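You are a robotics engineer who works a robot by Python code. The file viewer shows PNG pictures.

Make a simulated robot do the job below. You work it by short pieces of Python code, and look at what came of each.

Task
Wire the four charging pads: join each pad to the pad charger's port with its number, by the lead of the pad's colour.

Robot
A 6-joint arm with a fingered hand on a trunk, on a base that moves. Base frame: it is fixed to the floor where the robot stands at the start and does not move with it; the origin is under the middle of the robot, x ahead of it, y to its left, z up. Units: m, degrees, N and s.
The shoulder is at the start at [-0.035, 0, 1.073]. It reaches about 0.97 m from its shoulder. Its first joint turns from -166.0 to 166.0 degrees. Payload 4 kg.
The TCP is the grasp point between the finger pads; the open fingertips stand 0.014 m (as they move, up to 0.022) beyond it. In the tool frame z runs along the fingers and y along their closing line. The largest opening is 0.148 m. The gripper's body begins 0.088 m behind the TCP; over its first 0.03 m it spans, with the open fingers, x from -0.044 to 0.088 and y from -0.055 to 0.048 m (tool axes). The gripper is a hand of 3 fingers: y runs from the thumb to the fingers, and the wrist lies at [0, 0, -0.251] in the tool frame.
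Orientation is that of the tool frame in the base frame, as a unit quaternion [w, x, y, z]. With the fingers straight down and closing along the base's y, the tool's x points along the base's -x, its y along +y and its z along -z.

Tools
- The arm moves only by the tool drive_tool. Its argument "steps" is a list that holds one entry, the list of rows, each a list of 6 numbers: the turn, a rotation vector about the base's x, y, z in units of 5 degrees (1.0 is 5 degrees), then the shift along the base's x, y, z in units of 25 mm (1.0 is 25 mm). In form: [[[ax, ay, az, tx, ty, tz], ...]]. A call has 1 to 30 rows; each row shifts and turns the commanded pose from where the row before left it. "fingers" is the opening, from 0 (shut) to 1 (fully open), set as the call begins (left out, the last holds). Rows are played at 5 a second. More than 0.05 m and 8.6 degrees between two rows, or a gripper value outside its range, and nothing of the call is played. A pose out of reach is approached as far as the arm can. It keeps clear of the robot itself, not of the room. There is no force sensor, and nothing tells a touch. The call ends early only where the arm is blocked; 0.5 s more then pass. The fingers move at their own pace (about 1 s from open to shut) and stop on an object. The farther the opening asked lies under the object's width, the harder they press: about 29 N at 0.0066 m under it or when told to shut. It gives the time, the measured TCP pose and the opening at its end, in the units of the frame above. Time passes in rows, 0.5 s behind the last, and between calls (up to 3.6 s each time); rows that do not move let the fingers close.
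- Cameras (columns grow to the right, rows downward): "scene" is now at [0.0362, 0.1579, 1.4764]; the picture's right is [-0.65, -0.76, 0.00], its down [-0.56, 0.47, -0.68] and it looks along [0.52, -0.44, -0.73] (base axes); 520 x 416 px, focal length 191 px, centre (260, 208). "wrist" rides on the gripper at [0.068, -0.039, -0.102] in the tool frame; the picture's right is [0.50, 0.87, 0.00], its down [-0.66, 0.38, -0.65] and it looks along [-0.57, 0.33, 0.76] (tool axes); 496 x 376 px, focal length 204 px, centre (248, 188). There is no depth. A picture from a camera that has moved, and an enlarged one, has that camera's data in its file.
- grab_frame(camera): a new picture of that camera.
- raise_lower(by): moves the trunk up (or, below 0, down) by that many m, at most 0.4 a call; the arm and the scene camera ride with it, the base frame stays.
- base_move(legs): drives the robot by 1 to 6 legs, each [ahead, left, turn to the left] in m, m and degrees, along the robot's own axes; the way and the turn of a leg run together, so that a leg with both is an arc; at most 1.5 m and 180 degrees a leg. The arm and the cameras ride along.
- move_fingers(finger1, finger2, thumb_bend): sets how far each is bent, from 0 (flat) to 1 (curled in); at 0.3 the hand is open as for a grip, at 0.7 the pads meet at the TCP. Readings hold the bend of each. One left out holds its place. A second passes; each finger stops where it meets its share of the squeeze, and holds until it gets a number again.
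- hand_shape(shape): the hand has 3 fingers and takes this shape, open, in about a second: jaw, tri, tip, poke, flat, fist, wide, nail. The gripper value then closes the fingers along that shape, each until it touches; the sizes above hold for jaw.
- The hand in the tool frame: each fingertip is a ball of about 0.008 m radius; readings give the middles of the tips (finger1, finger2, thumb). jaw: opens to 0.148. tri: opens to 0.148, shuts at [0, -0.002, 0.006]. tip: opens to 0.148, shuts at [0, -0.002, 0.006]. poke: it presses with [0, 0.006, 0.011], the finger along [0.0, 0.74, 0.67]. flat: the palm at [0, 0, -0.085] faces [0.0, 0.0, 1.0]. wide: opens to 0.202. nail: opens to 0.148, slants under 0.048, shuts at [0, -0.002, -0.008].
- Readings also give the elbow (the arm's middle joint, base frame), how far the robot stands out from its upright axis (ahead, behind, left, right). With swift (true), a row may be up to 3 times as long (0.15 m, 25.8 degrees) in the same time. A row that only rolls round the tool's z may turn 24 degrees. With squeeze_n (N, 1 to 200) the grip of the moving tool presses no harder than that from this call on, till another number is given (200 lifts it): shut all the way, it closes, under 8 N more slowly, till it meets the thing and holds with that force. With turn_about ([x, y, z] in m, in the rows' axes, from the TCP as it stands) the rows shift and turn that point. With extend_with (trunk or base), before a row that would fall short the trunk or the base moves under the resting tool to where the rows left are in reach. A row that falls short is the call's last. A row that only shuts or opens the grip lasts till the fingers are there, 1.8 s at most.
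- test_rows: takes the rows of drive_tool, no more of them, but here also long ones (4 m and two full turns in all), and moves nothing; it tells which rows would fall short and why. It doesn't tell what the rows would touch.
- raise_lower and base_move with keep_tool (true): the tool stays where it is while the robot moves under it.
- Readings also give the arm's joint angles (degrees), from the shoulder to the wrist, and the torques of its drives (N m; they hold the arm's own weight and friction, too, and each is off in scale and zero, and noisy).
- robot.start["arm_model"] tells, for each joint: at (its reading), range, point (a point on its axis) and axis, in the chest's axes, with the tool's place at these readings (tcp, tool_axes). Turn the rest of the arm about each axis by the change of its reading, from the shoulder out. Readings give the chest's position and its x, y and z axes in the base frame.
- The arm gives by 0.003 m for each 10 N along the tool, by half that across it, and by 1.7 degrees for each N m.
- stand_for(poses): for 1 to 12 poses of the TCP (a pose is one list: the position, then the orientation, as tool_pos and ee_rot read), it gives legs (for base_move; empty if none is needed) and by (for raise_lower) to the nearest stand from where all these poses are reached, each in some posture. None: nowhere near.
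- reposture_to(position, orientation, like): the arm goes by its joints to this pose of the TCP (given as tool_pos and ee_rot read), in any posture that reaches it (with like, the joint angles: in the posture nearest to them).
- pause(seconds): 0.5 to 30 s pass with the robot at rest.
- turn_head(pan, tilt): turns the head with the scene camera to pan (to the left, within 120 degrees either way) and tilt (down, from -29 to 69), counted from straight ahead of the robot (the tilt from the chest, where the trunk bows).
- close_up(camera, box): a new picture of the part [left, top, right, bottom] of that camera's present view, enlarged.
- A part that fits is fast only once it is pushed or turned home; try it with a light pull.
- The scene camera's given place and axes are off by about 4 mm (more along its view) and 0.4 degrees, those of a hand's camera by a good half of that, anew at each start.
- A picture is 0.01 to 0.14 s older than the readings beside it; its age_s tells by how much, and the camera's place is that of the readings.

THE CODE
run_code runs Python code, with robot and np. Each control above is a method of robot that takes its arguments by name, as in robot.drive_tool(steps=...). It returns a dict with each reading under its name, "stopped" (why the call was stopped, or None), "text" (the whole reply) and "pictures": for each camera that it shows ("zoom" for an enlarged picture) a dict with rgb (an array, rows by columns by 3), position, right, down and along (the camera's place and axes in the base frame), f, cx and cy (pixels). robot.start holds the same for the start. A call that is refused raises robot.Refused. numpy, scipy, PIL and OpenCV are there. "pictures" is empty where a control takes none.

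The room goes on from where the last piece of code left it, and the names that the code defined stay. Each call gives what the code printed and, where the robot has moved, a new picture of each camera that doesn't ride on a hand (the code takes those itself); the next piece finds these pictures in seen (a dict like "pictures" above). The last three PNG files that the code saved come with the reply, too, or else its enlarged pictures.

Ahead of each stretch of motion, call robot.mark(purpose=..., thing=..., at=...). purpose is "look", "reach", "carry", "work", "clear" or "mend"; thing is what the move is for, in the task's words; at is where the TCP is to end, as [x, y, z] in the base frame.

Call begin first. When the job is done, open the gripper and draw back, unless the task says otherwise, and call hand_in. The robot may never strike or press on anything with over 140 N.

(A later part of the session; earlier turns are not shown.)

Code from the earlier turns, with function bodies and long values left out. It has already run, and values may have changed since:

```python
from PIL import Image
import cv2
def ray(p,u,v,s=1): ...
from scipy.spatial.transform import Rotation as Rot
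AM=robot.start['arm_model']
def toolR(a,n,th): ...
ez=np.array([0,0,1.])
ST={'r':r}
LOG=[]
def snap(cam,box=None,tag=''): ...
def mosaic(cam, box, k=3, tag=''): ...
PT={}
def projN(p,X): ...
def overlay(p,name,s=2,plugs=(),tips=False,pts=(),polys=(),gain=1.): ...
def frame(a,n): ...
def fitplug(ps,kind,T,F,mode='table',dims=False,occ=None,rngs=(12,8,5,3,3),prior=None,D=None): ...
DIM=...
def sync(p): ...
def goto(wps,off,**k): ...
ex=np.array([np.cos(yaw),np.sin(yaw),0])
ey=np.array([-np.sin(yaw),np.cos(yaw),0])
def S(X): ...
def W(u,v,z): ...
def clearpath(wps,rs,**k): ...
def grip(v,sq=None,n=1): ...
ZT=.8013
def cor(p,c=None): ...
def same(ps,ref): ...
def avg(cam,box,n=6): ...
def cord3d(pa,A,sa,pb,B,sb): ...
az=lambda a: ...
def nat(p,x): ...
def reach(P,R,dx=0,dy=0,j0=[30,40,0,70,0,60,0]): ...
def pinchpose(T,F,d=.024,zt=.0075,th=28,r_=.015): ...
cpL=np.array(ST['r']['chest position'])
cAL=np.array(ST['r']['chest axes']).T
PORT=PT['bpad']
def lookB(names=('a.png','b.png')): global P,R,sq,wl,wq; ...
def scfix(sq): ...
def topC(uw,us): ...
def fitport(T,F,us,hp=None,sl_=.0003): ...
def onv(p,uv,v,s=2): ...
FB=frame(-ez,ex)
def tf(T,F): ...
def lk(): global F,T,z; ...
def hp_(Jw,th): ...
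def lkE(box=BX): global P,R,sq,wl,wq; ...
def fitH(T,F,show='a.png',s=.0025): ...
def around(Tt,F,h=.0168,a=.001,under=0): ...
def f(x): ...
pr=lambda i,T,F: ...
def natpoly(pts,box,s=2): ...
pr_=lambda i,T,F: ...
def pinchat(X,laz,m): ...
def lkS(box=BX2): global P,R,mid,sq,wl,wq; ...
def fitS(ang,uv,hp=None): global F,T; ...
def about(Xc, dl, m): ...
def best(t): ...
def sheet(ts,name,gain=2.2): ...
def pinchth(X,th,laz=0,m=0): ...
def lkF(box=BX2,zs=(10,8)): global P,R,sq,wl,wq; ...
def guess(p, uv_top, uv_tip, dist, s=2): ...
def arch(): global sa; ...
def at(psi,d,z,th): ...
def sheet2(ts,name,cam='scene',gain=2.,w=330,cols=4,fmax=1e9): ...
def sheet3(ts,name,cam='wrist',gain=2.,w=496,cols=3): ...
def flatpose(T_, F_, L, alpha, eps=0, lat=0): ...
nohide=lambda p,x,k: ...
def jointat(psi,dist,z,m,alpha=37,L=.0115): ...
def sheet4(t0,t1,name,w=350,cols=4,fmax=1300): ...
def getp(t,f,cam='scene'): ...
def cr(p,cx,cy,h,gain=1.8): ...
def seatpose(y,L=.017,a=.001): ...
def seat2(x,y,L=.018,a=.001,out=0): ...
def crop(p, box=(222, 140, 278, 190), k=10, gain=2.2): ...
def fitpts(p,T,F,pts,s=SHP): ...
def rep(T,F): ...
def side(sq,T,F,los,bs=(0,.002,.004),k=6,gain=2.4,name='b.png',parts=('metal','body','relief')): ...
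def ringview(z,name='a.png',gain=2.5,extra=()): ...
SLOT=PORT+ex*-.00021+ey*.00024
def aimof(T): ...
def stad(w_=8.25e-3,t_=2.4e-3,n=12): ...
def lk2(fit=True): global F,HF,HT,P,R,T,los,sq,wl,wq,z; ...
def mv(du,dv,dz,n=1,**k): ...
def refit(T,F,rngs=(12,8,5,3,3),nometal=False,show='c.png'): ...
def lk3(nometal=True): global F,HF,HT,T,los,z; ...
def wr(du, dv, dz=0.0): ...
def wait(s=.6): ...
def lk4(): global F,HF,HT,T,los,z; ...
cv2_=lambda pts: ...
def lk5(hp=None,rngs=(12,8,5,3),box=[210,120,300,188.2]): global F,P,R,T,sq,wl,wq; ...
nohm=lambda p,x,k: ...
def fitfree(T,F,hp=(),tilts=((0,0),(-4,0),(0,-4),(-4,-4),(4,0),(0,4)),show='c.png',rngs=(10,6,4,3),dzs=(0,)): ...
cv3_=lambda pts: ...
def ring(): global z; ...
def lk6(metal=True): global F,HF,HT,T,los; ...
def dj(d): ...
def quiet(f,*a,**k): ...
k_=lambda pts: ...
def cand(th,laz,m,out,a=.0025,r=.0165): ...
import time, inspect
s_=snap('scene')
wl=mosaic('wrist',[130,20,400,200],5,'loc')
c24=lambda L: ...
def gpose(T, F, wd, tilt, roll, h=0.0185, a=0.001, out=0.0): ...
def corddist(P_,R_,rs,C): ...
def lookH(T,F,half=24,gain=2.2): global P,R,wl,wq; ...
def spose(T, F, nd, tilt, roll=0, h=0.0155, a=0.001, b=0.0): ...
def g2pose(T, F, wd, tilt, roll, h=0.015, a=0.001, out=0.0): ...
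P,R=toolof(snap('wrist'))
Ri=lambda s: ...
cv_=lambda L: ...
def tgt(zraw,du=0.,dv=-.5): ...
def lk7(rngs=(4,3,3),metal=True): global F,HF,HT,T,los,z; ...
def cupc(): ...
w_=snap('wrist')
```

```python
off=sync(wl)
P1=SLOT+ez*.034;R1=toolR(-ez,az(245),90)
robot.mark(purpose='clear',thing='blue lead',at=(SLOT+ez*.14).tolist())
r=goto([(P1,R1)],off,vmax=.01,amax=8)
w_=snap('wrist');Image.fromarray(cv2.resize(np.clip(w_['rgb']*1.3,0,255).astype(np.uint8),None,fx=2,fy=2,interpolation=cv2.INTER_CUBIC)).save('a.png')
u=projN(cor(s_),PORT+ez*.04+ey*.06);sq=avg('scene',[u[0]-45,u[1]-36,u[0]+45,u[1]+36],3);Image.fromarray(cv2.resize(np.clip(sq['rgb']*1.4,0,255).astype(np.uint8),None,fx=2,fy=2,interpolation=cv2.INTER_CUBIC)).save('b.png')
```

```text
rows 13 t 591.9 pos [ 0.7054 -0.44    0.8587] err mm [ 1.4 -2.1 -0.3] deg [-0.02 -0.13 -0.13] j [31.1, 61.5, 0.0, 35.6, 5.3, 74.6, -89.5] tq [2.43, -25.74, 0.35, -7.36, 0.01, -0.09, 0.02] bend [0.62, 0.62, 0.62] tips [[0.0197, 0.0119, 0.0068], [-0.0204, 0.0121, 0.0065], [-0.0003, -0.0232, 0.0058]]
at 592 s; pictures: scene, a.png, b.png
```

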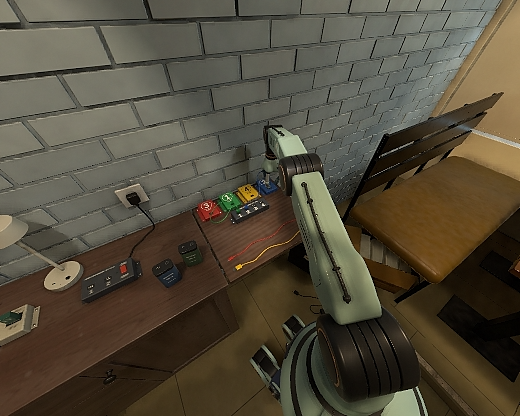

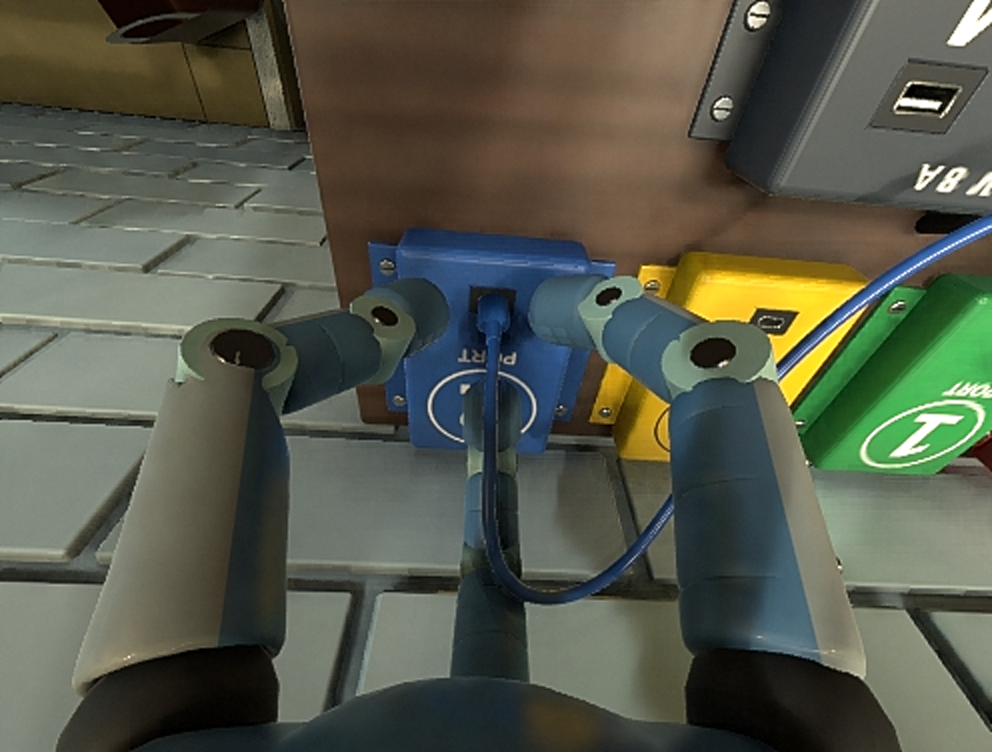

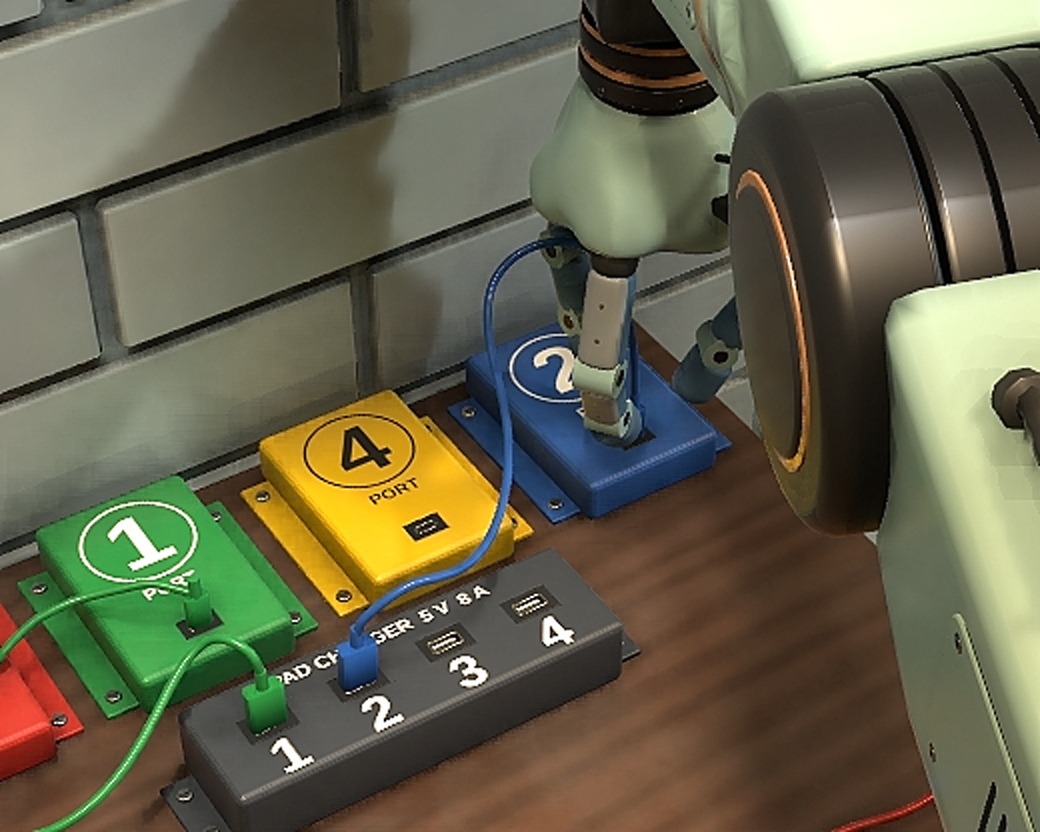

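```python
r=goto([(SLOT+ez*.07,R1),(SLOT+ez*.135-ex*.03-ey*.015,R1)],off,vmax=.02,amax=8)
r=robot.pause(seconds=.6);ST['r']=r
u=projN(cor(s_),PT['ypad']+ez*.02);sq=avg('scene',[u[0]-45,u[1]-36,u[0]+45,u[1]+36],3);Image.fromarray(cv2.resize(np.clip(sq['rgb']*1.4,0,255).astype(np.uint8),None,fx=2,fy=2,interpolation=cv2.INTER_CUBIC)).save('b.png')
w_=snap('wrist');Image.fromarray(cv2.resize(np.clip(w_['rgb']*1.3,0,255).astype(np.uint8),None,fx=2,fy=2,interpolation=cv2.INTER_CUBIC)).save('a.png')
ims=[]
for n in ('p1','p2','gpad','bpad'):
    u=projN(cor(s_),PT[n]+ez*.011);q_=avg('scene',[u[0]-6.25,u[1]-5,u[0]+6.25,u[1]+5],8);ims.append(np.clip(q_['rgb']*1.5,0,255).astype(np.uint8))
Image.fromarray(np.vstack([np.hstack(ims[:2]),np.hstack(ims[2:])])).save('c.png')
```

```text
rows 6 t 593.5 pos [ 0.673  -0.4506  0.9586] err mm [ 0.7 -1.8 -1.4] deg [-0.05 -0.24 -0.38] j [34.2, 50.5, 0.0, 41.7, 5.7, 79.7, -92.1] tq [3.71, -24.51, 0.17, -7.55, -0.09, -0.18, -0.06] bend [0.62, 0.62, 0.62] tips [[0.0197, 0.0119, 0.0068], [-0.0196, 0.0114, 0.0056], [-0.0003, -0.0232, 0.0058]]
at 594 s; pictures: scene, b.png, a.png, c.png
```

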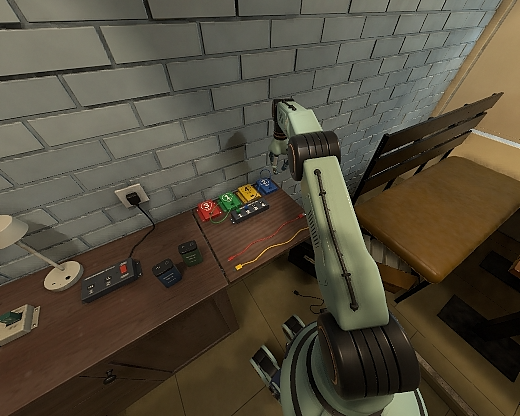

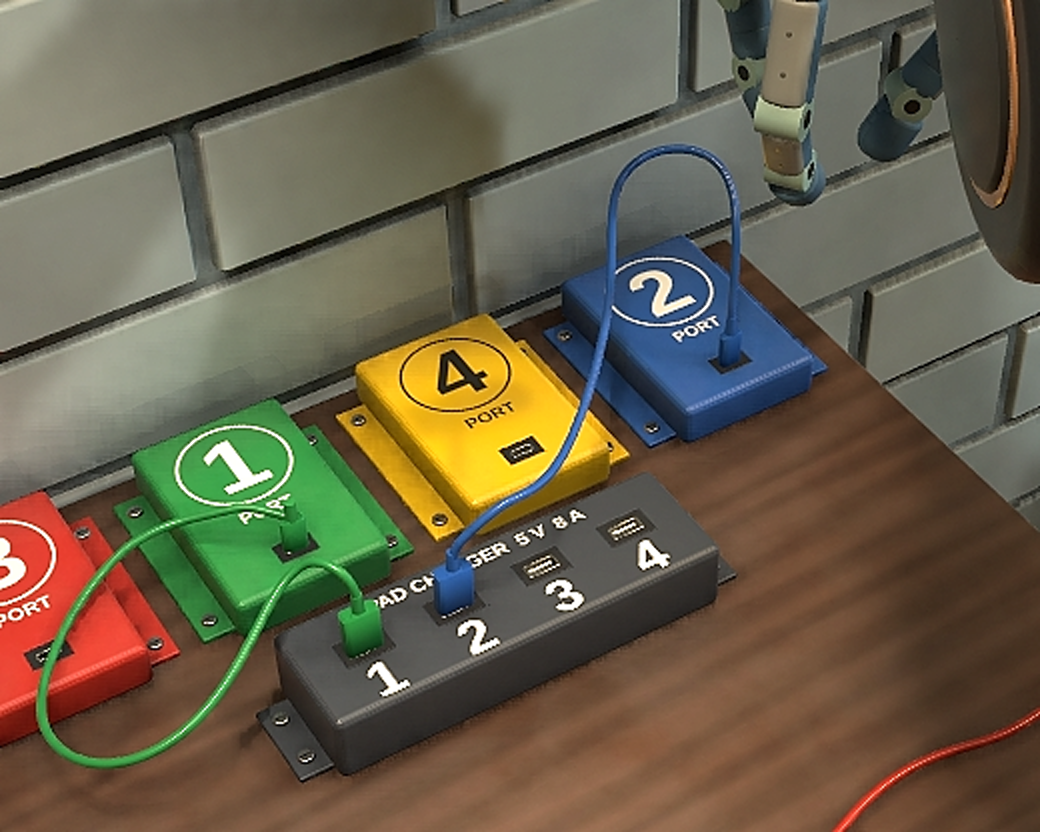

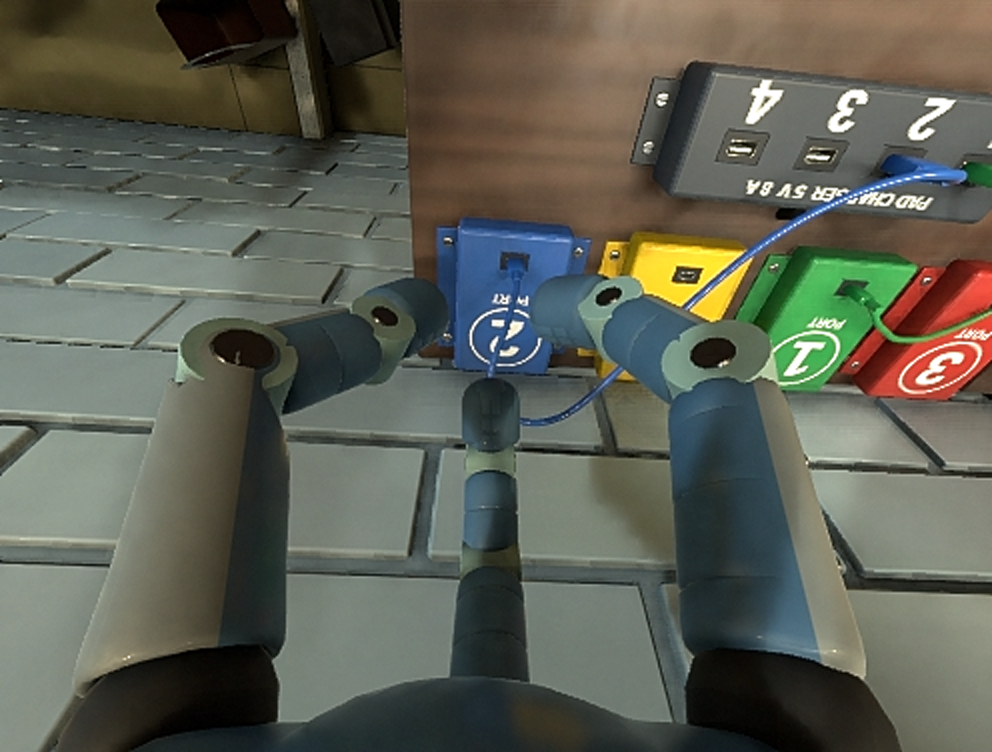

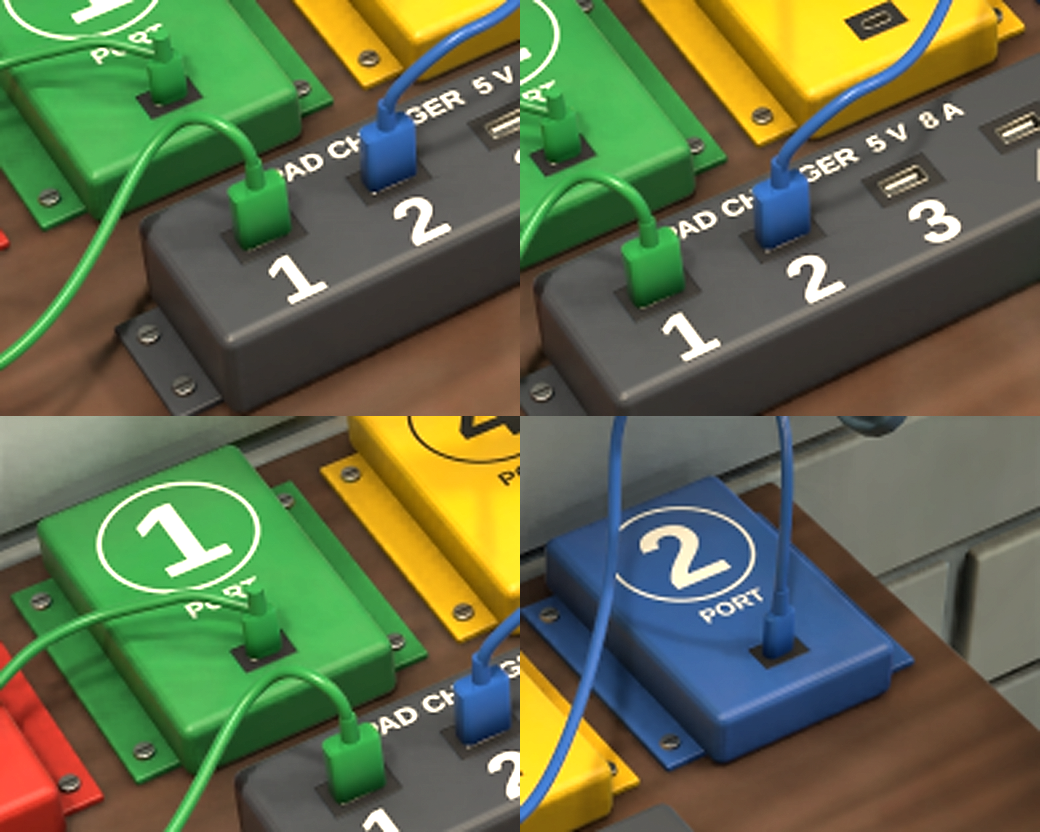

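```python
A=[(940,175),(900,177),(850,193),(800,218),(750,252),(700,297),(610,378),(580,405),(545,423)]
B=[(453,548),(470,528),(500,505),(535,487),(565,450),(590,400),(605,335),(612,260),(613,205),(630,165),(670,148),(710,155),(733,190),(737,250),(733,330)]
BLUE=cord3d(w_,A,2,sq,B,2)
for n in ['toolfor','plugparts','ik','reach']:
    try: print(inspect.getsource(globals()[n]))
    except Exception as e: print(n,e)
print(DIM)
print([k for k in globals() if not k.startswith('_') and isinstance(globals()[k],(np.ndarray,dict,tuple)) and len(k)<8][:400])
```

```text
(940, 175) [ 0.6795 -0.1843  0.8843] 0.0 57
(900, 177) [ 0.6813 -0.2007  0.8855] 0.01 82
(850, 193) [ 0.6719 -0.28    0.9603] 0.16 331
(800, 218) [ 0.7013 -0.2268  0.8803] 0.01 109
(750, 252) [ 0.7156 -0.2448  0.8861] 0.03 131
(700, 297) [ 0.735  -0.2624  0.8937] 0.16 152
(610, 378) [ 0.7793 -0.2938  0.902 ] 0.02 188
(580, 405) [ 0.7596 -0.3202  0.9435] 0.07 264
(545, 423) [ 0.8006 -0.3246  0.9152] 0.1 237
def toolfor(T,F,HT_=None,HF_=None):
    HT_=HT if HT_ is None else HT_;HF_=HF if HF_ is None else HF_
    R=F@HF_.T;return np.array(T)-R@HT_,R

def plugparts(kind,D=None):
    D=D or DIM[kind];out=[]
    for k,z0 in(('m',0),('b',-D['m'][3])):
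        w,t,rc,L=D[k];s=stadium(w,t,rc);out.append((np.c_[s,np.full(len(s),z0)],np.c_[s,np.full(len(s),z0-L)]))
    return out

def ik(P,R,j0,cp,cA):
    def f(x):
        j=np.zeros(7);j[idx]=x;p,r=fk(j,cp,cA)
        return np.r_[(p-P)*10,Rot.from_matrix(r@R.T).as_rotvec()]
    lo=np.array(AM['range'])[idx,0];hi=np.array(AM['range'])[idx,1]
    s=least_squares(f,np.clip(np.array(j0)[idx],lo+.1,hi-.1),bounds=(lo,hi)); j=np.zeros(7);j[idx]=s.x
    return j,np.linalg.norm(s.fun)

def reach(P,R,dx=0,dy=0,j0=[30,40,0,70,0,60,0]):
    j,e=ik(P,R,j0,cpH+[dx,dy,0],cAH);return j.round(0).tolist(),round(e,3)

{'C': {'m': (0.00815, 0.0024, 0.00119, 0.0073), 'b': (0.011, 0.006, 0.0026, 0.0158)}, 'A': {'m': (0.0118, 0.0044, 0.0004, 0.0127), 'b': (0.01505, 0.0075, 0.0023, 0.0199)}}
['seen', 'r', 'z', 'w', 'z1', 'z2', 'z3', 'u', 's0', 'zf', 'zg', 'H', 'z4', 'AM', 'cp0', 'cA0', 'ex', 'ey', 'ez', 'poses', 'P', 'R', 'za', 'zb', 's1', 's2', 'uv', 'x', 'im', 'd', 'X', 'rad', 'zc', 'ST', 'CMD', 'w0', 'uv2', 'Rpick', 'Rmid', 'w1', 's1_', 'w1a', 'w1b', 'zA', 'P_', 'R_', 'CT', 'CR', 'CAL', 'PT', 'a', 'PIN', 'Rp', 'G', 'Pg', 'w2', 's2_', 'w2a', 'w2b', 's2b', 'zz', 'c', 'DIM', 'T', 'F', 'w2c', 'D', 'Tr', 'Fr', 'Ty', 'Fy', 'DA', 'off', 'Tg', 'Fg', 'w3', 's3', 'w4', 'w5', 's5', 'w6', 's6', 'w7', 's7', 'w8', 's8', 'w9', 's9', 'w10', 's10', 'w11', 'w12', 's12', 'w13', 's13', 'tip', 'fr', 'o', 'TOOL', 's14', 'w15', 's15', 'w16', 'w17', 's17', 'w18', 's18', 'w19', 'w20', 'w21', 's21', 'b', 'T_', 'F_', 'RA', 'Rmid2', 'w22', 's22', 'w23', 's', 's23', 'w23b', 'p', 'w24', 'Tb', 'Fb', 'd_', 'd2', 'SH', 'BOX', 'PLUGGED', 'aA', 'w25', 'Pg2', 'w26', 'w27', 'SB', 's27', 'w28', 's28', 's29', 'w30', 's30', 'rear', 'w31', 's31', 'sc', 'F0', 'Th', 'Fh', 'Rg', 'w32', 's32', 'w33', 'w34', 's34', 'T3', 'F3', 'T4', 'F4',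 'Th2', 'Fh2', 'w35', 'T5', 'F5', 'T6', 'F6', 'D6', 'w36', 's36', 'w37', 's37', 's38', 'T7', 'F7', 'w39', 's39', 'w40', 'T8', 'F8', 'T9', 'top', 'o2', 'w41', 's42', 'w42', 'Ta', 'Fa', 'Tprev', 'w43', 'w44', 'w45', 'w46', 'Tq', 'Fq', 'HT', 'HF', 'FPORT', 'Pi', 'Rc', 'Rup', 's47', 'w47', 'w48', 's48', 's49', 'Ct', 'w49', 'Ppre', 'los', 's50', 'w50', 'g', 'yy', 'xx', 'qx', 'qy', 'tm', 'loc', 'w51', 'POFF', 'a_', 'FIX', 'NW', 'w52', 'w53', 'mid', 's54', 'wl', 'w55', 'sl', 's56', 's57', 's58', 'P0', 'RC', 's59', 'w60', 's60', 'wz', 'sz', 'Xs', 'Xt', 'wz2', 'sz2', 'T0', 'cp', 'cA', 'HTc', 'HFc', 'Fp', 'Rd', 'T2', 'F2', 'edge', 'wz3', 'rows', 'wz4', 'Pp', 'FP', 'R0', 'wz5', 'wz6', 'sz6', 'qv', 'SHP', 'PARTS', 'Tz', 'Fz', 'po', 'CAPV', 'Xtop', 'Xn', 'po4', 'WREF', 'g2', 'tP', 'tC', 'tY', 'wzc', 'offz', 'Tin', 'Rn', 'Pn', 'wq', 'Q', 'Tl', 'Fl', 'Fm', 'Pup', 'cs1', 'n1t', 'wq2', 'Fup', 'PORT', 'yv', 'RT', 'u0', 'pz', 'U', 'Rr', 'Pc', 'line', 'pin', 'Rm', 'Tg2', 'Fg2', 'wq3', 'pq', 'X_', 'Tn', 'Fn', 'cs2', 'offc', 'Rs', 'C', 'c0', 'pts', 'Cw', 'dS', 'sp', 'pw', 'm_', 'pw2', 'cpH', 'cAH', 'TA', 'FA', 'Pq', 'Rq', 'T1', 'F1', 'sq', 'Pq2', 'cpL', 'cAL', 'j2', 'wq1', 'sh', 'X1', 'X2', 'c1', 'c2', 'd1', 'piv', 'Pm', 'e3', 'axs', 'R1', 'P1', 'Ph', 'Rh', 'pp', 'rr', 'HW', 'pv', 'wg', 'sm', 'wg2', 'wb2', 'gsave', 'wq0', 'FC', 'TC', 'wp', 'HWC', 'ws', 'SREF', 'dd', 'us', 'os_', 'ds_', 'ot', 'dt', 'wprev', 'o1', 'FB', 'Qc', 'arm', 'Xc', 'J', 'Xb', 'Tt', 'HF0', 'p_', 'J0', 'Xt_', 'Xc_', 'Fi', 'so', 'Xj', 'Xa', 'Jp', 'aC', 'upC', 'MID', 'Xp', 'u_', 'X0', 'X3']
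at 594 s; pictures: none, as the robot has not moved
```

```python
u=projN(cor(s_),W(.52,-.34,ZT));sq2=avg('scene',[u[0]-30,u[1]-24,u[0]+30,u[1]+24],4);Image.fromarray(cv2.resize(np.clip(sq2['rgb']*1.4,0,255).astype(np.uint8),None,fx=2,fy=2,interpolation=cv2.INTER_CUBIC)).save('b.png')
u=projN(cor(s_),W(.52,-.18,ZT));sq3=avg('scene',[u[0]-60,u[1]-48,u[0]+60,u[1]+48],2);Image.fromarray(cv2.resize(np.clip(sq3['rgb']*1.4,0,255).astype(np.uint8),None,fx=2,fy=2,interpolation=cv2.INTER_CUBIC)).save('a.png')
```

```text
at 594 s; pictures: b.png, a.png
```

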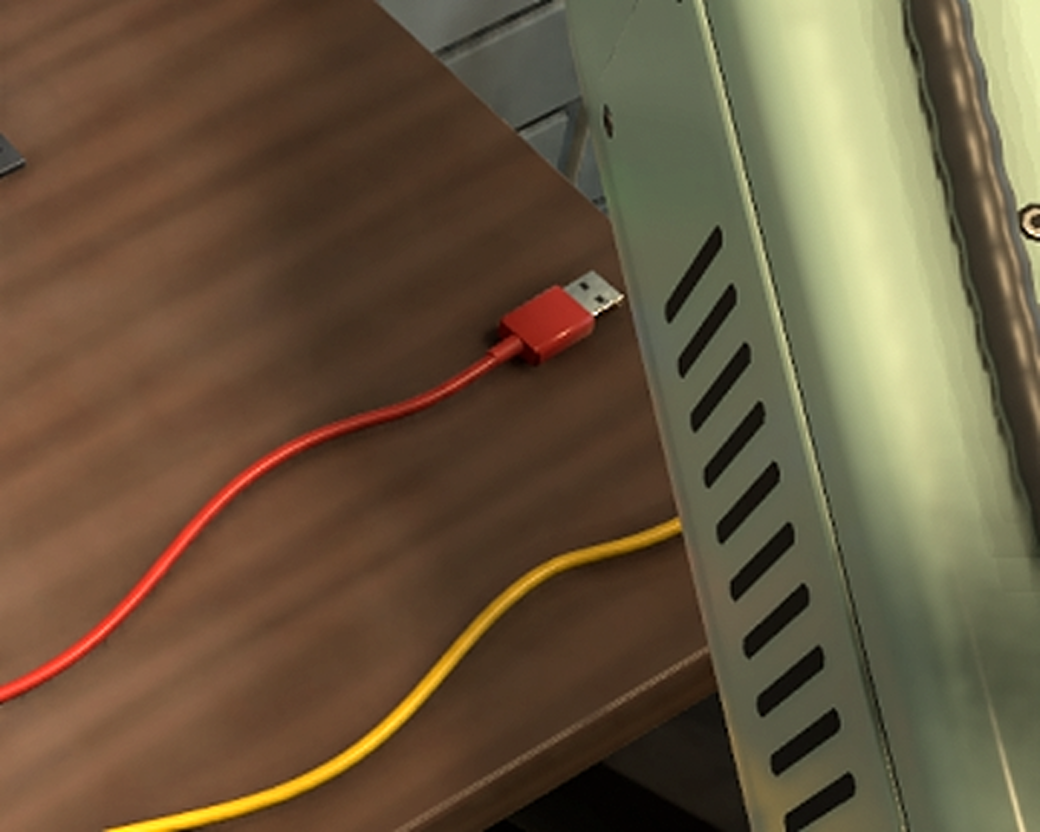

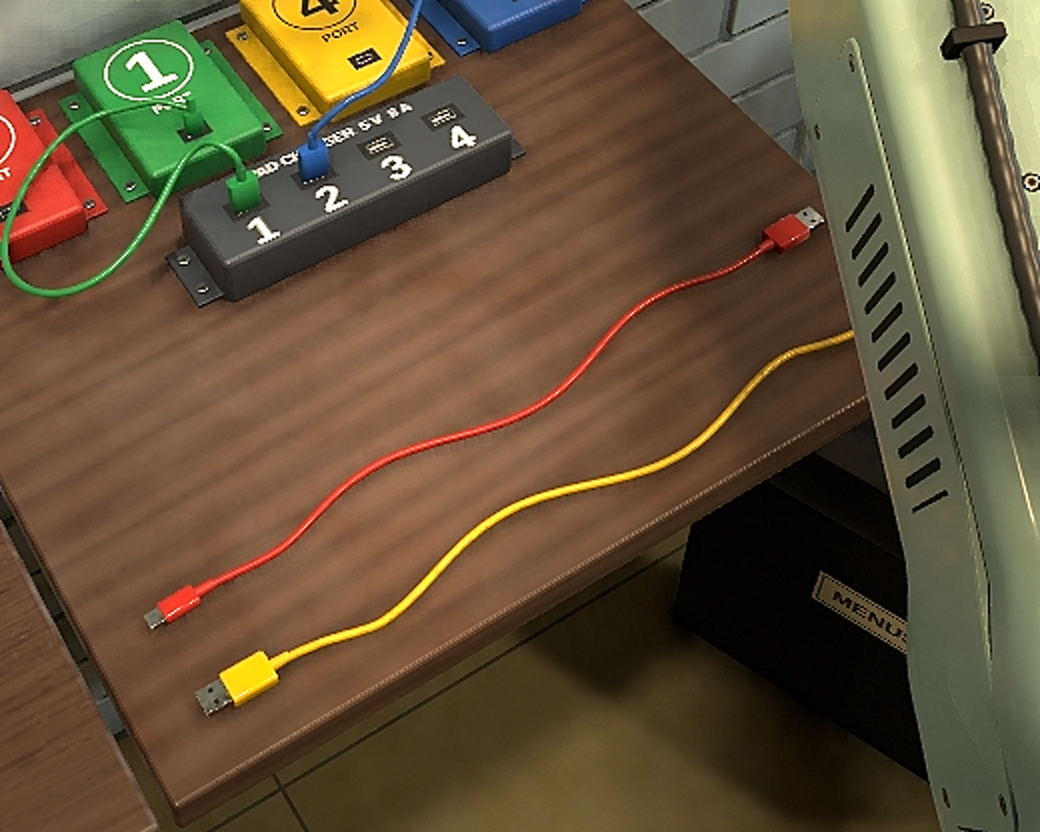

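```python
def onz(p,uv,z_,s=2):
    o,d=ray(cor(p),*uv,s);return o+d*(z_-o[2])/d[2]
Tt=onz(sq2,(608,284),ZT+.006);Tb_=onz(sq2,(494,353),ZT+.004);print(S(Tt),S(Tb_))
Tt[2]=ZT+.00375;a_=Tt-Tb_;a_[2]=0
Tr,Fr,_=fitplug([sq2],'A',Tt,frame(a_,ez),rngs=(8,5,3,3));print(S(Tr),S(Fr[:,2]))
overlay(sq2,'a.png',2,[('A',Tr,Fr)],gain=1.4)
Pq,Rq=pinchpose(Tr,Fr,d=.0245,zt=.0075,th=28);print(S(Pq),np.degrees(np.arctan2(*S(-Rq[:,1])[[1,0]])))
cpH,cAH=np.array(ST['r']['chest position']),np.array(ST['r']['chest axes']).T;print(cpH,cAH,cpL,cAL)
print(AM['range'])
print(reach(Pq,Rq,j0=[45,40,0,70,0,60,-120]))
for th in (28,22,15):
    P_,R_=pinchpose(Tr,Fr,d=.0245,zt=.0075,th=th);print(th,reach(P_,R_,j0=[45,40,0,70,0,60,-120]))
print(robot.stand_for(poses=[list(map(float,Pq))+list(map(float,np.roll(Rot.from_matrix(Rq).as_quat(),1)))])['text'])
```

```text
[ 0.5389 -0.3853  0.8073] [ 0.5377 -0.3451  0.8053]
fit [ 0.4836 -0.4538  0.8051] a [-0.0575 -0.9983  0.    ] n [0. 0. 1.] med res 0.07 n 51 
[ 0.5398 -0.3853  0.8051] [ 0.076  -0.9971  0.    ]
[ 0.5382 -0.3647  0.8176] -85.6398088704656
[ 0.0657 -0.0802  1.0759] [[ 0.9856  0.      0.1693]
 [ 0.      1.      0.    ]
 [-0.1693  0.      0.9856]] [ 0.0846 -0.0808  0.8772] [[ 0.9702  0.      0.2424]
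 [ 0.      1.      0.    ]
 [-0.2424  0.      0.9702]]
[[-164.0, 164.0], [-84.0, 118.0], [0.0, 0.0], [2.0, 147.0], [-164.0, 164.0], [-115.0, 115.0], [-172.0, 172.0]]
([31.0, 32.0, 0.0, 113.0, -57.0, 24.0, -64.0], np.float64(0.0))
28 ([31.0, 32.0, 0.0, 113.0, -57.0, 24.0, -64.0], np.float64(0.0))
22 ([34.0, 32.0, 0.0, 111.0, -38.0, 23.0, -85.0], np.float64(0.0))
15 ([37.0, 33.0, 0.0, 107.0, -16.0, 25.0, -108.0], np.float64(0.0))
legs: []
by: 0.0
at 594 s; pictures: scene, a.png
```

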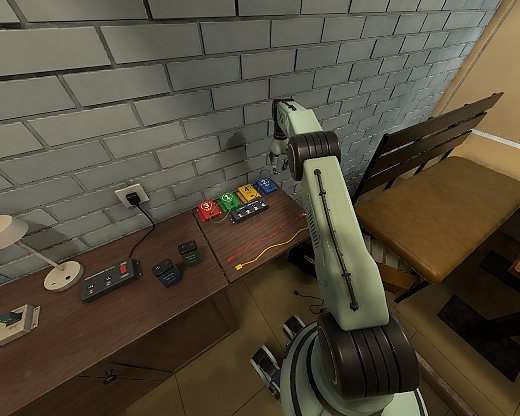

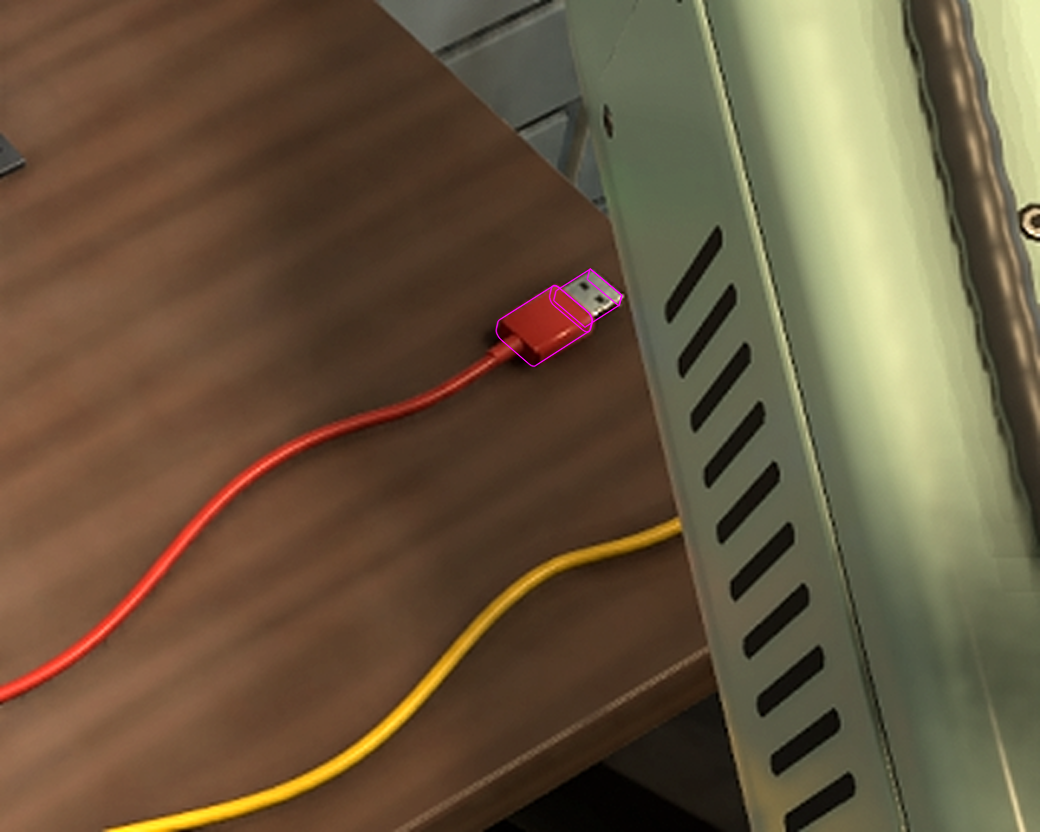

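```python
for a_n,b_n in (('Th','Fh'),('T3','F3'),('T4','F4'),('Th2','Fh2'),('T5','F5'),('T6','F6'),('T7','F7'),('T8','F8'),('Ta','Fa'),('Tq','Fq'),('TA','FA'),('Tb','Fb'),('Tg','Fg'),('Tn','Fn'),('Tl','Fl'),('Tg2','Fg2'),('TC','FC'),('Ty','Fy')):
    try: print(a_n,S(globals()[a_n]).round(4),'axis',S(globals()[b_n][:,2]).round(2),'n',S(globals()[b_n][:,1]).round(2))
    except Exception as e: print(a_n,e)
ws=[p for p in LOG if p['cam']=='wrist']
seen_t=set()
for i,p in enumerate(LOG):
    if p['cam']=='wrist' and round(p['t']) not in seen_t and p['t']<330:
        seen_t.add(round(p['t']));print(i,p['t'],S(p['P']).round(3),'z',S(p['R'][:,2]).round(2),'th',np.degrees(np.arctan2(*S(-p['R'][:,1])[[1,0]])).round(),int(p['f']),np.linalg.norm(p['tips'][:,:2],axis=1).round(3))
```

```text
[0.01  0.009 0.01 ]
282 149.4 [ 0.761 -0.12   0.844] z [-0.09 -0.09 -0.99] th -175.0 204 [0.009 0.008 0.01 ]
285 150.4 [ 0.761 -0.122  0.842] z [-0.06 -0.03 -1.  ] th -170.0 204 [0.008 0.008 0.01 ]
288 151.1 [ 0.759 -0.12   0.842] z [-0.06 -0.03 -1.  ] th -170.0 204 [0.008 0.007 0.009]
291 154.4 [ 0.757 -0.127  0.866] z [-0.01 -0.01 -1.  ] th -120.0 204 [0.017 0.018 0.018]
298 156.3 [ 0.754 -0.072  0.848] z [ 0.  0. -1.] th -120.0 204 [0.012 0.024 0.012]
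301 158.7 [ 0.757 -0.073  0.83 ] z [ 0.  0. -1.] th -120.0 1535 [0.006 0.014 0.005]
302 160.7 [ 0.757 -0.071  0.874] z [ 0.  0. -1.] th -120.0 204 [0.007 0.014 0.004]
305 166.2 [ 0.476 -0.111  0.861] z [ 0.  0. -1.] th 135.0 204 [0.005 0.014 0.005]
310 170.1 [ 0.441 -0.117  0.866] z [-0.  0. -1.] th 153.0 204 [0.018 0.018 0.019]
315 173.6 [ 0.405 -0.115  0.821] z [ 0.03 -0.08 -1.  ] th 51.0 204 [0.018 0.018 0.019]
317 174.8 [ 0.406 -0.116  0.798] z [ 0.03 -0.08 -1.  ] th 51.0 204 [0.018 0.018 0.019]
319 176.3 [ 0.406 -0.117  0.797] z [ 0.03 -0.08 -1.  ] th 51.0 204 [0.01  0.007 0.007]
324 178.1 [ 0.406 -0.116  0.794] z [ 0.03 -0.08 -1.  ] th 51.0 204 [0.017 0.016 0.016]
326 179.1 [ 0.409 -0.113  0.796] z [ 0.03 -0.08 -1.  ] th 68.0 1406 [0.017 0.016 0.016]
327 180.7 [ 0.41  -0.114  0.798] z [ 0.03 -0.08 -1.  ] th 68.0 204 [0.012 0.012 0.008]
330 184.9 [ 0.756 -0.125  0.858] z [ 0.01  0.08 -1.  ] th 161.0 204 [0.01  0.008 0.007]
336 185.7 [ 0.758 -0.129  0.847] z [-0.01  0.09 -1.  ] th 157.0 1406 [0.01  0.008 0.007]
342 187.5 [ 0.757 -0.129  0.844] z [-0.01  0.09 -1.  ] th 156.0 1406 [0.009 0.008 0.007]
345 188.7 [ 0.757 -0.129  0.841] z [-0.    0.09 -1.  ] th 156.0 1406 [0.008 0.005 0.007]
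348 189.8 [ 0.757 -0.128  0.839] z [-0.01  0.09 -1.  ] th 157.0 1406 [0.011 0.012 0.003]
352 191.7 [ 0.753 -0.129  0.837] z [ 0.15  0.02 -0.99] th 159.0 1406 [0.014 0.011 0.003]
355 192.7 [ 0.758 -0.129  0.84 ] z [-0.  0. -1.] th 157.0 204 [0.01  0.005 0.009]
358 193.9 [ 0.757 -0.131  0.84 ] z [-0.    0.11 -0.99] th 157.0 1406 [0.01  0.005 0.009]
361 195.8 [ 0.755 -0.123  0.857] z [-0.  0. -1.] th 130.0 204 [0.014 0.014 0.015]
364 198.7 [ 0.756 -0.115  0.855] z [ 0.02 -0.27 -0.96] th 125.0 204 [0.007 0.008 0.008]
369 200.4 [ 0.757 -0.125  0.856] z [-0.02  0.   -1.  ] th 124.0 204 [0.007 0.008 0.008]
374 201.6 [ 0.757 -0.126  0.854] z [-0.02  0.   -1.  ] th 124.0 204 [0.007 0.008 0.009]
384 203.1 [ 0.759 -0.127  0.852] z [-0.02  0.   -1.  ] th 124.0 204 [0.006 0.007 0.008]
389 205.0 [ 0.76  -0.128  0.892] z [-0.02  0.   -1.  ] th 124.0 204 [0.022 0.022 0.024]
398 209.4 [ 0.588 -0.357  0.849] z [-0.02 -0.47 -0.88] th -92.0 204 [0.023 0.023 0.024]
404 210.4 [ 0.59  -0.355  0.82 ] z [-0.02 -0.47 -0.88] th -92.0 723 [0.021 0.021 0.024]
406 215.9 [ 0.589 -0.355  0.818] z [-0.02 -0.47 -0.88] th -92.0 723 [0.013 0.013 0.01 ]
408 217.6 [ 0.589 -0.369  0.827] z [-0.02 -0.47 -0.88] th -92.0 723 [0.013 0.013 0.01 ]
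411 222.5 [ 0.587 -0.474  0.791] z [ 0.    0.03 -1.  ] th -90.0 204 [0.013 0.013 0.01 ]
414 224.6 [ 0.587 -0.474  0.791] z [-0.    0.03 -1.  ] th -90.0 609 [0.026 0.027 0.027]
420 226.3 [ 0.578 -0.46   0.735] z [-0.02  0.   -1.  ] th -90.0 204 [0.027 0.027 0.027]
422 227.3 [ 0.581 -0.457  0.705] z [-0.01  0.   -1.  ] th -90.0 844 [0.027 0.027 0.027]
428 229.2 [ 0.582 -0.441  0.699] z [-0.01  0.17 -0.99] th -90.0 844 [0.027 0.027 0.027]
434 231.7 [ 0.582 -0.441  0.698] z [-0.01  0.16 -0.99] th -90.0 844 [0.018 0.021 0.014]
435 232.6 [ 0.582 -0.441  0.698] z [-0.01  0.16 -0.99] th -90.0 844 [0.013 0.021 0.012]
437 234.1 [ 0.583 -0.44   0.698] z [-0.14  0.15 -0.98] th -75.0 844 [0.014 0.015 0.015]
438 234.6 [ 0.581 -0.441  0.698] z [-0.14  0.15 -0.98] th -75.0 844 [0.014 0.015 0.015]
442 237.0 [ 0.581 -0.441  0.698] z [-0.14  0.15 -0.98] th -75.0 1010 [0.01  0.011 0.01 ]
443 241.7 [ 0.584 -0.534  0.954] z [ 0.05 -0.01 -1.  ] th -105.0 204 [0.01  0.011 0.01 ]
446 246.5 [ 0.634 -0.461  0.95 ] z [ 0.08 -0.07 -0.99] th 100.0 204 [0.01  0.011 0.009]
449 250.2 [ 0.685 -0.163  0.891] z [ 0.04 -0.15 -0.99] th 90.0 204 [0.01  0.011 0.009]
459 251.8 [ 0.684 -0.155  0.873] z [ 0.05 -0.15 -0.99] th 89.0 1447 [0.01  0.011 0.009]
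464 252.6 [ 0.685 -0.153  0.869] z [ 0.05 -0.15 -0.99] th 89.0 1447 [0.01  0.011 0.009]
467 254.2 [ 0.684 -0.155  0.865] z [ 0.05 -0.15 -0.99] th 89.0 1447 [0.01  0.01  0.009]
472 255.3 [ 0.685 -0.154  0.863] z [ 0.05 -0.15 -0.99] th 89.0 1447 [0.01  0.01  0.007]
476 257.8 [ 0.685 -0.155  0.863] z [ 0.05  0.12 -0.99] th 89.0 1010 [0.011 0.011 0.009]
480 259.0 [ 0.684 -0.154  0.861] z [ 0.04  0.12 -0.99] th 89.0 1010 [0.009 0.009 0.007]
484 260.1 [ 0.685 -0.156  0.856] z [ 0.05  0.12 -0.99] th 89.0 1010 [0.009 0.009 0.007]
488 261.0 [ 0.683 -0.154  0.853] z [ 0.05  0.13 -0.99] th 89.0 1010 [0.009 0.009 0.007]
491 263.1 [ 0.684 -0.155  0.873] z [ 0.04  0.13 -0.99] th 89.0 1010 [0.018 0.018 0.019]
500 265.8 [ 0.685 -0.12   0.875] z [ 0.01 -0.16 -0.99] th 150.0 204 [0.02  0.017 0.019]
505 267.0 [ 0.684 -0.121  0.875] z [ 0.   -0.15 -0.99] th 150.0 673 [0.032 0.017 0.019]
506 268.3 [ 0.684 -0.121  0.875] z [ 0.   -0.15 -0.99] th 150.0 533 [0.05  0.017 0.019]
509 271.3 [ 0.685 -0.121  0.855] z [ 0.01 -0.16 -0.99] th 150.0 775 [0.014 0.015 0.015]
510 274.2 [ 0.684 -0.121  0.854] z [ 0.01 -0.16 -0.99] th 150.0 1125 [0.011 0.008 0.009]
511 274.9 [ 0.685 -0.121  0.852] z [ 0.01 -0.16 -0.99] th 150.0 1125 [0.01  0.008 0.009]
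512 278.5 [ 0.685 -0.121  0.928] z [ 0.01 -0.16 -0.99] th 150.0 204 [0.041 0.019 0.019]
514 280.9 [ 0.685 -0.445  0.866] z [ 0.    0.1  -0.99] th 150.0 204 [0.02  0.019 0.019]
523 282.6 [ 0.669 -0.448  0.763] z [ 0.    0.04 -1.  ] th 148.0 1125 [0.018 0.019 0.019]
524 283.8 [ 0.672 -0.448  0.765] z [ 0.    0.04 -1.  ] th 148.0 1447 [0.011 0.006 0.009]
526 285.1 [ 0.672 -0.448  0.765] z [ 0.    0.04 -1.  ] th 148.0 1447 [0.007 0.003 0.005]
528 288.3 [ 0.756 -0.349  0.859] z [ 0.12  0.11 -0.99] th 151.0 204 [0.007 0.003 0.005]
542 289.3 [ 0.756 -0.347  0.846] z [ 0.17  0.11 -0.98] th 152.0 1447 [0.007 0.003 0.005]
546 289.8 [ 0.754 -0.349  0.848] z [ 0.17  0.11 -0.98] th 152.0 1447 [0.007 0.003 0.005]
554 291.3 [ 0.755 -0.348  0.844] z [ 0.17  0.11 -0.98] th 152.0 1447 [0.008 0.002 0.004]
560 292.1 [ 0.754 -0.348  0.841] z [ 0.17  0.11 -0.98] th 152.0 1447 [0.008 0.002 0.004]
564 293.2 [ 0.755 -0.347  0.837] z [ 0.17  0.11 -0.98] th 152.0 1447 [0.007 0.007 0.004]
572 294.3 [ 0.753 -0.353  0.84 ] z [ 0.16  0.11 -0.98] th 152.0 1010 [0.007 0.005 0.005]
577 295.8 [ 0.76  -0.348  0.88 ] z [ 0.    0.05 -1.  ] th 135.0 1010 [0.007 0.005 0.005]
582 300.8 [ 0.699 -0.429  0.86 ] z [ 0.09  0.   -1.  ] th 150.0 204 [0.018 0.019 0.018]
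589 302.1 [ 0.704 -0.428  0.812] z [-0. -0. -1.] th 137.0 1447 [0.016 0.015 0.015]
591 304.3 [ 0.703 -0.427  0.811] z [ 0. -0. -1.] th 137.0 1447 [0.006 0.006 0.006]
593 305.8 [ 0.703 -0.427  0.811] z [ 0. -0. -1.] th 137.0 1447 [0.014 0.014 0.014]
595 306.8 [ 0.701 -0.432  0.8  ] z [ 0.    0.08 -1.  ] th 150.0 1447 [0.015 0.014 0.015]
596 308.1 [ 0.701 -0.432  0.8  ] z [ 0.    0.08 -1.  ] th 150.0 1447 [0.01 0.01 0.01]
599 310.0 [ 0.702 -0.433  0.803] z [ 0.    0.08 -1.  ] th 150.0 1447 [0.009 0.007 0.012]
600 312.5 [ 0.697 -0.453  0.821] z [-0.    0.03 -1.  ] th 141.0 1125 [0.017 0.018 0.018]
609 317.6 [ 0.679 -0.443  0.81 ] z [-0.    0.01 -1.  ] th 21.0 1447 [0.017 0.018 0.018]
615 318.9 [ 0.677 -0.443  0.781] z [-0.    0.01 -1.  ] th 21.0 1447 [0.017 0.018 0.018]
619 319.9 [ 0.677 -0.443  0.781] z [-0.    0.01 -1.  ] th 21.0 1447 [0.01  0.008 0.007]
622 324.6 [ 0.756 -0.345  0.861] z [ 0.01 -0.06 -1.  ] th 153.0 1447 [0.01  0.007 0.007]
627 325.6 [ 0.755 -0.346  0.848] z [ 0.01 -0.06 -1.  ] th 153.0 1447 [0.01  0.007 0.007]
636 327.0 [ 0.755 -0.345  0.845] z [ 0.01 -0.06 -1.  ] th 154.0 1447 [0.01  0.007 0.007]
641 327.8 [ 0.757 -0.346  0.847] z [-0.02 -0.03 -1.  ] th 155.0 1447 [0.01  0.007 0.007]
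651 328.8 [ 0.757 -0.346  0.847] z [-0.02 -0.04 -1.  ] th 155.0 1447 [0.01  0.007 0.007]
661 329.8 [ 0.757 -0.346  0.846] z [-0.02 -0.04 -1.  ] th 155.0 1447 [0.01  0.007 0.007]
at 594 s; pictures: none, as the robot has not moved
```

```python
for a_n,b_n in (('Th','Fh'),('T3','F3'),('T4','F4'),('Th2','Fh2'),('T5','F5'),('T6','F6'),('T7','F7'),('T8','F8'),('Ta','Fa'),('Tq','Fq'),('TA','FA'),('TC','FC'),('Ty','Fy')):
    try: print(a_n,S(globals()[a_n]).round(4),'axis',S(globals()[b_n][:,2]).round(2),'n',S(globals()[b_n][:,1]).round(2))
    except Exception as e: print(a_n,e)
seen_t=set()
for i,p in enumerate(LOG):
    if p['cam']=='wrist' and round(p['t']) not in seen_t and 40<p['t']<125:
        seen_t.add(round(p['t']));print(i,p['t'],S(p['P']).round(3),S(p['R'][:,2]).round(2),np.degrees(np.arctan2(*S(-p['R'][:,1])[[1,0]])).round(),int(p['f']),(np.linalg.norm(p['tips'][:,:2],axis=1)*1000).round())
```

```text
Th [ 0.7546 -0.334   0.834 ] axis [-0.13  0.22 -0.97] n [-0.34  0.91  0.25]
T3 [ 0.4157 -0.0978  0.7716] axis [-0.03  0.05 -1.  ] n [-0.09 -0.99 -0.04]
T4 [ 0.6398 -0.46    0.7531] axis [-0.08 -0.76 -0.64] n [-1.    0.07  0.04]
Th2 [ 0.6404 -0.4623  0.7537] axis [-0.04 -0.78 -0.62] n [-1.    0.03  0.03]
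T5 [ 0.6433 -0.4632  0.7465] axis [-0.06 -0.76 -0.64] n [-1.    0.02  0.07]
T6 [ 0.6413 -0.4634  0.7515] axis [ 0.01 -0.73 -0.68] n [-1.   -0.04  0.03]
T7 [ 0.6395 -0.4622  0.7316] axis [-0.08 -0.6  -0.8 ] n [-0.99 -0.02  0.11]
T8 [ 0.6428 -0.4607  0.7314] axis [ 0.01 -0.44 -0.9 ] n [-0.98 -0.18  0.08]
Ta [ 0.6455 -0.4566  0.7149] axis [ 0.02 -0.4  -0.92] n [-1.   -0.09  0.02]
Tq [ 0.7051 -0.43    0.7767] axis [ 0.12  0.06 -0.99] n [-0.56 -0.82 -0.12]
TA [ 0.581  -0.4428  0.6655] axis [ 0.04 -0.09 -1.  ] n [ 0.92 -0.39  0.07]
TC [ 0.7334 -0.4339  0.7563] axis [-0.06 -0.42 -0.91] n [ 0.36 -0.86  0.37]
Ty [0.4684 0.0178 0.8063] axis [-0.06  1.    0.  ] n [0. 0. 1.]
80 45.0 [ 0.485 -0.271  0.902] [ 0.   -0.46 -0.89] -90.0 204 [26. 26. 11.]
84 46.9 [ 0.623 -0.333  0.901] [ 0.   -0.46 -0.89] -90.0 204 [26. 26. 12.]
93 48.4 [ 0.638 -0.344  0.825] [ 0.02 -0.47 -0.88] -89.0 1010 [26. 26. 12.]
94 51.8 [ 0.637 -0.344  0.82 ] [ 0.02 -0.47 -0.88] -89.0 1010 [16. 11. 12.]
95 53.9 [ 0.637 -0.418  0.827] [ 0.02 -0.47 -0.88] -89.0 1010 [16.  6. 12.]
98 57.1 [ 0.635 -0.459  0.808] [ 0.02 -0.47 -0.88] -89.0 204 [26. 26. 12.]
107 59.2 [ 0.643 -0.442  0.801] [-0.01 -0.3  -0.95] -92.0 921 [24. 24. 24.]
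109 60.3 [ 0.641 -0.446  0.782] [-0.01 -0.3  -0.95] -92.0 921 [23. 24. 24.]
110 61.8 [ 0.641 -0.444  0.781] [-0.01 -0.31 -0.95] -92.0 921 [9. 9. 6.]
112 63.0 [ 0.643 -0.445  0.778] [-0.03 -0.22 -0.98] -91.0 921 [17. 18. 16.]
113 65.7 [ 0.642 -0.445  0.776] [-0.03 -0.22 -0.98] -91.0 921 [7. 7. 7.]
119 71.3 [ 0.642 -0.445  0.776] [-0.03 -0.22 -0.98] -91.0 921 [21. 21. 21.]
122 72.4 [ 0.642 -0.451  0.757] [-0.03 -0.14 -0.99] -88.0 921 [17. 16. 18.]
126 74.8 [ 0.645 -0.451  0.742] [-0.01 -0.1  -1.  ] -87.0 921 [27. 26. 27.]
127 76.5 [ 0.645 -0.451  0.742] [-0.01 -0.1  -1.  ] -87.0 921 [11. 10. 10.]
132 81.3 [ 0.6  -0.19  1.14] [-0.02  0.11 -0.99] -90.0 921 [10. 10. 10.]
142 91.5 [ 0.676 -0.132  0.875] [-0.01  0.3  -0.95] -92.0 1010 [11. 10. 10.]
147 92.8 [ 0.685 -0.125  0.867] [-0.02  0.31 -0.95] -92.0 204 [11. 10. 10.]
164 94.0 [ 0.685 -0.125  0.863] [-0.02  0.31 -0.95] -92.0 2021 [11. 10. 10.]
168 94.7 [ 0.685 -0.127  0.862] [-0.02  0.31 -0.95] -92.0 1235 [11. 11.  8.]
171 95.8 [ 0.685 -0.126  0.857] [-0.02  0.31 -0.95] -92.0 1235 [11. 10.  8.]
177 96.7 [ 0.685 -0.126  0.855] [-0.02  0.31 -0.95] -92.0 1010 [11. 10.  7.]
180 97.6 [ 0.685 -0.127  0.854] [-0.02  0.31 -0.95] -92.0 1010 [11. 10.  7.]
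186 99.2 [ 0.685 -0.127  0.847] [-0.02  0.31 -0.95] -92.0 1010 [ 9. 10.  5.]
192 100.3 [ 0.684 -0.125  0.852] [-0.02  0.31 -0.95] -92.0 1010 [14. 14. 11.]
195 102.5 [ 0.686 -0.125  0.848] [-0.02  0.31 -0.95] -91.0 1010 [10. 10.  8.]
198 103.7 [ 0.685 -0.125  0.852] [-0.03  0.31 -0.95] -91.0 1010 [10.  9. 10.]
205 109.1 [ 0.405 -0.11   0.87 ] [-0.14  0.   -0.99] -180.0 204 [25. 24. 25.]
214 112.5 [ 0.406 -0.111  0.871] [-0.14  0.   -0.99] -180.0 204 [25. 24. 25.]
215 114.2 [ 0.407 -0.099  0.822] [ 0.24 -0.03 -0.97] 174.0 204 [16. 18. 17.]
219 115.3 [ 0.414 -0.097  0.796] [ 0.24 -0.03 -0.97] 174.0 204 [18. 18. 17.]
223 116.4 [ 0.412 -0.099  0.794] [ 0.24 -0.03 -0.97] 174.0 204 [10.  9.  9.]
225 120.7 [ 0.759 -0.131  0.864] [ 0.    0.23 -0.97] -90.0 204 [ 8. 10.  7.]
233 122.2 [ 0.756 -0.131  0.847] [-0.01  0.2  -0.98] -89.0 2021 [ 8. 10.  7.]
236 123.0 [ 0.757 -0.13   0.843] [-0.01  0.19 -0.98] -89.0 2021 [ 8. 10.  7.]
239 123.9 [ 0.758 -0.132  0.841] [-0.01  0.2  -0.98] -89.0 2021 [8. 9. 7.]
245 124.7 [ 0.757 -0.131  0.839] [-0.01  0.2  -0.98] -89.0 1688 [8. 8. 7.]
at 594 s; pictures: none, as the robot has not moved
```

```python
Ppre=Pq+ez*.03
off=sync(w_)
wps=[(W(.62,-.375,.93),Rot.from_rotvec(Rot.from_matrix(Rq@R1.T).as_rotvec()*.5).as_matrix()@R1),(Ppre+ez*.012,Rq),(Ppre,Rq)]
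print(clearpath([(p_+off[0],off[1]@r_) for p_,r_ in wps],[.023]*3))
robot.mark(purpose='reach',thing='red lead USB-A plug',at=Pq.tolist())
r=goto(wps,off,vmax=.025,amax=5,fingers=.2)
for i in range(3): snap('wrist');LOG.pop()
wl=mosaic('wrist',[130,20,400,200],5,'loc');u_=nat(wl,projN(cor(wl),Tr-Fr[:,2]*.018));wq=avg('wrist',[u_[0]-45,u_[1]-34,u_[0]+45,u_[1]+34],4);same([wq],wl)
overlay(wq,'a.png',2,[('A',Tr,Fr)],gain=1.4)
Image.fromarray(np.hstack([np.clip(LOG[i]['rgb']*1.4,0,255).astype(np.uint8) for i in (404,406,408)])).save('b.png')
```

```text
[(np.float64(29.1), 'tip1', 'shelf', 8), (np.float64(42.7), 'tip0', 'shelf', 7), (np.float64(65.1), 'tip0', 'shelf', 6)]
rows 10 t 596.5 pos [ 0.4859 -0.4321  0.8461] err mm [ 1.2 -1.1 -3.3] deg [ 0.39  0.2  -0.16] j [31.0, 28.6, 0.0, 112.6, -49.7, 26.0, -72.6] tq [1.86, -16.99, 0.07, -5.09, -0.11, 0.05, -0.08] bend [0.62, 0.62, 0.62] tips [[0.0197, 0.0119, 0.0068], [-0.0196, 0.0114, 0.0056], [-0.0003, -0.0232, 0.0058]]
at 596 s; pictures: scene, a.png, b.png
```

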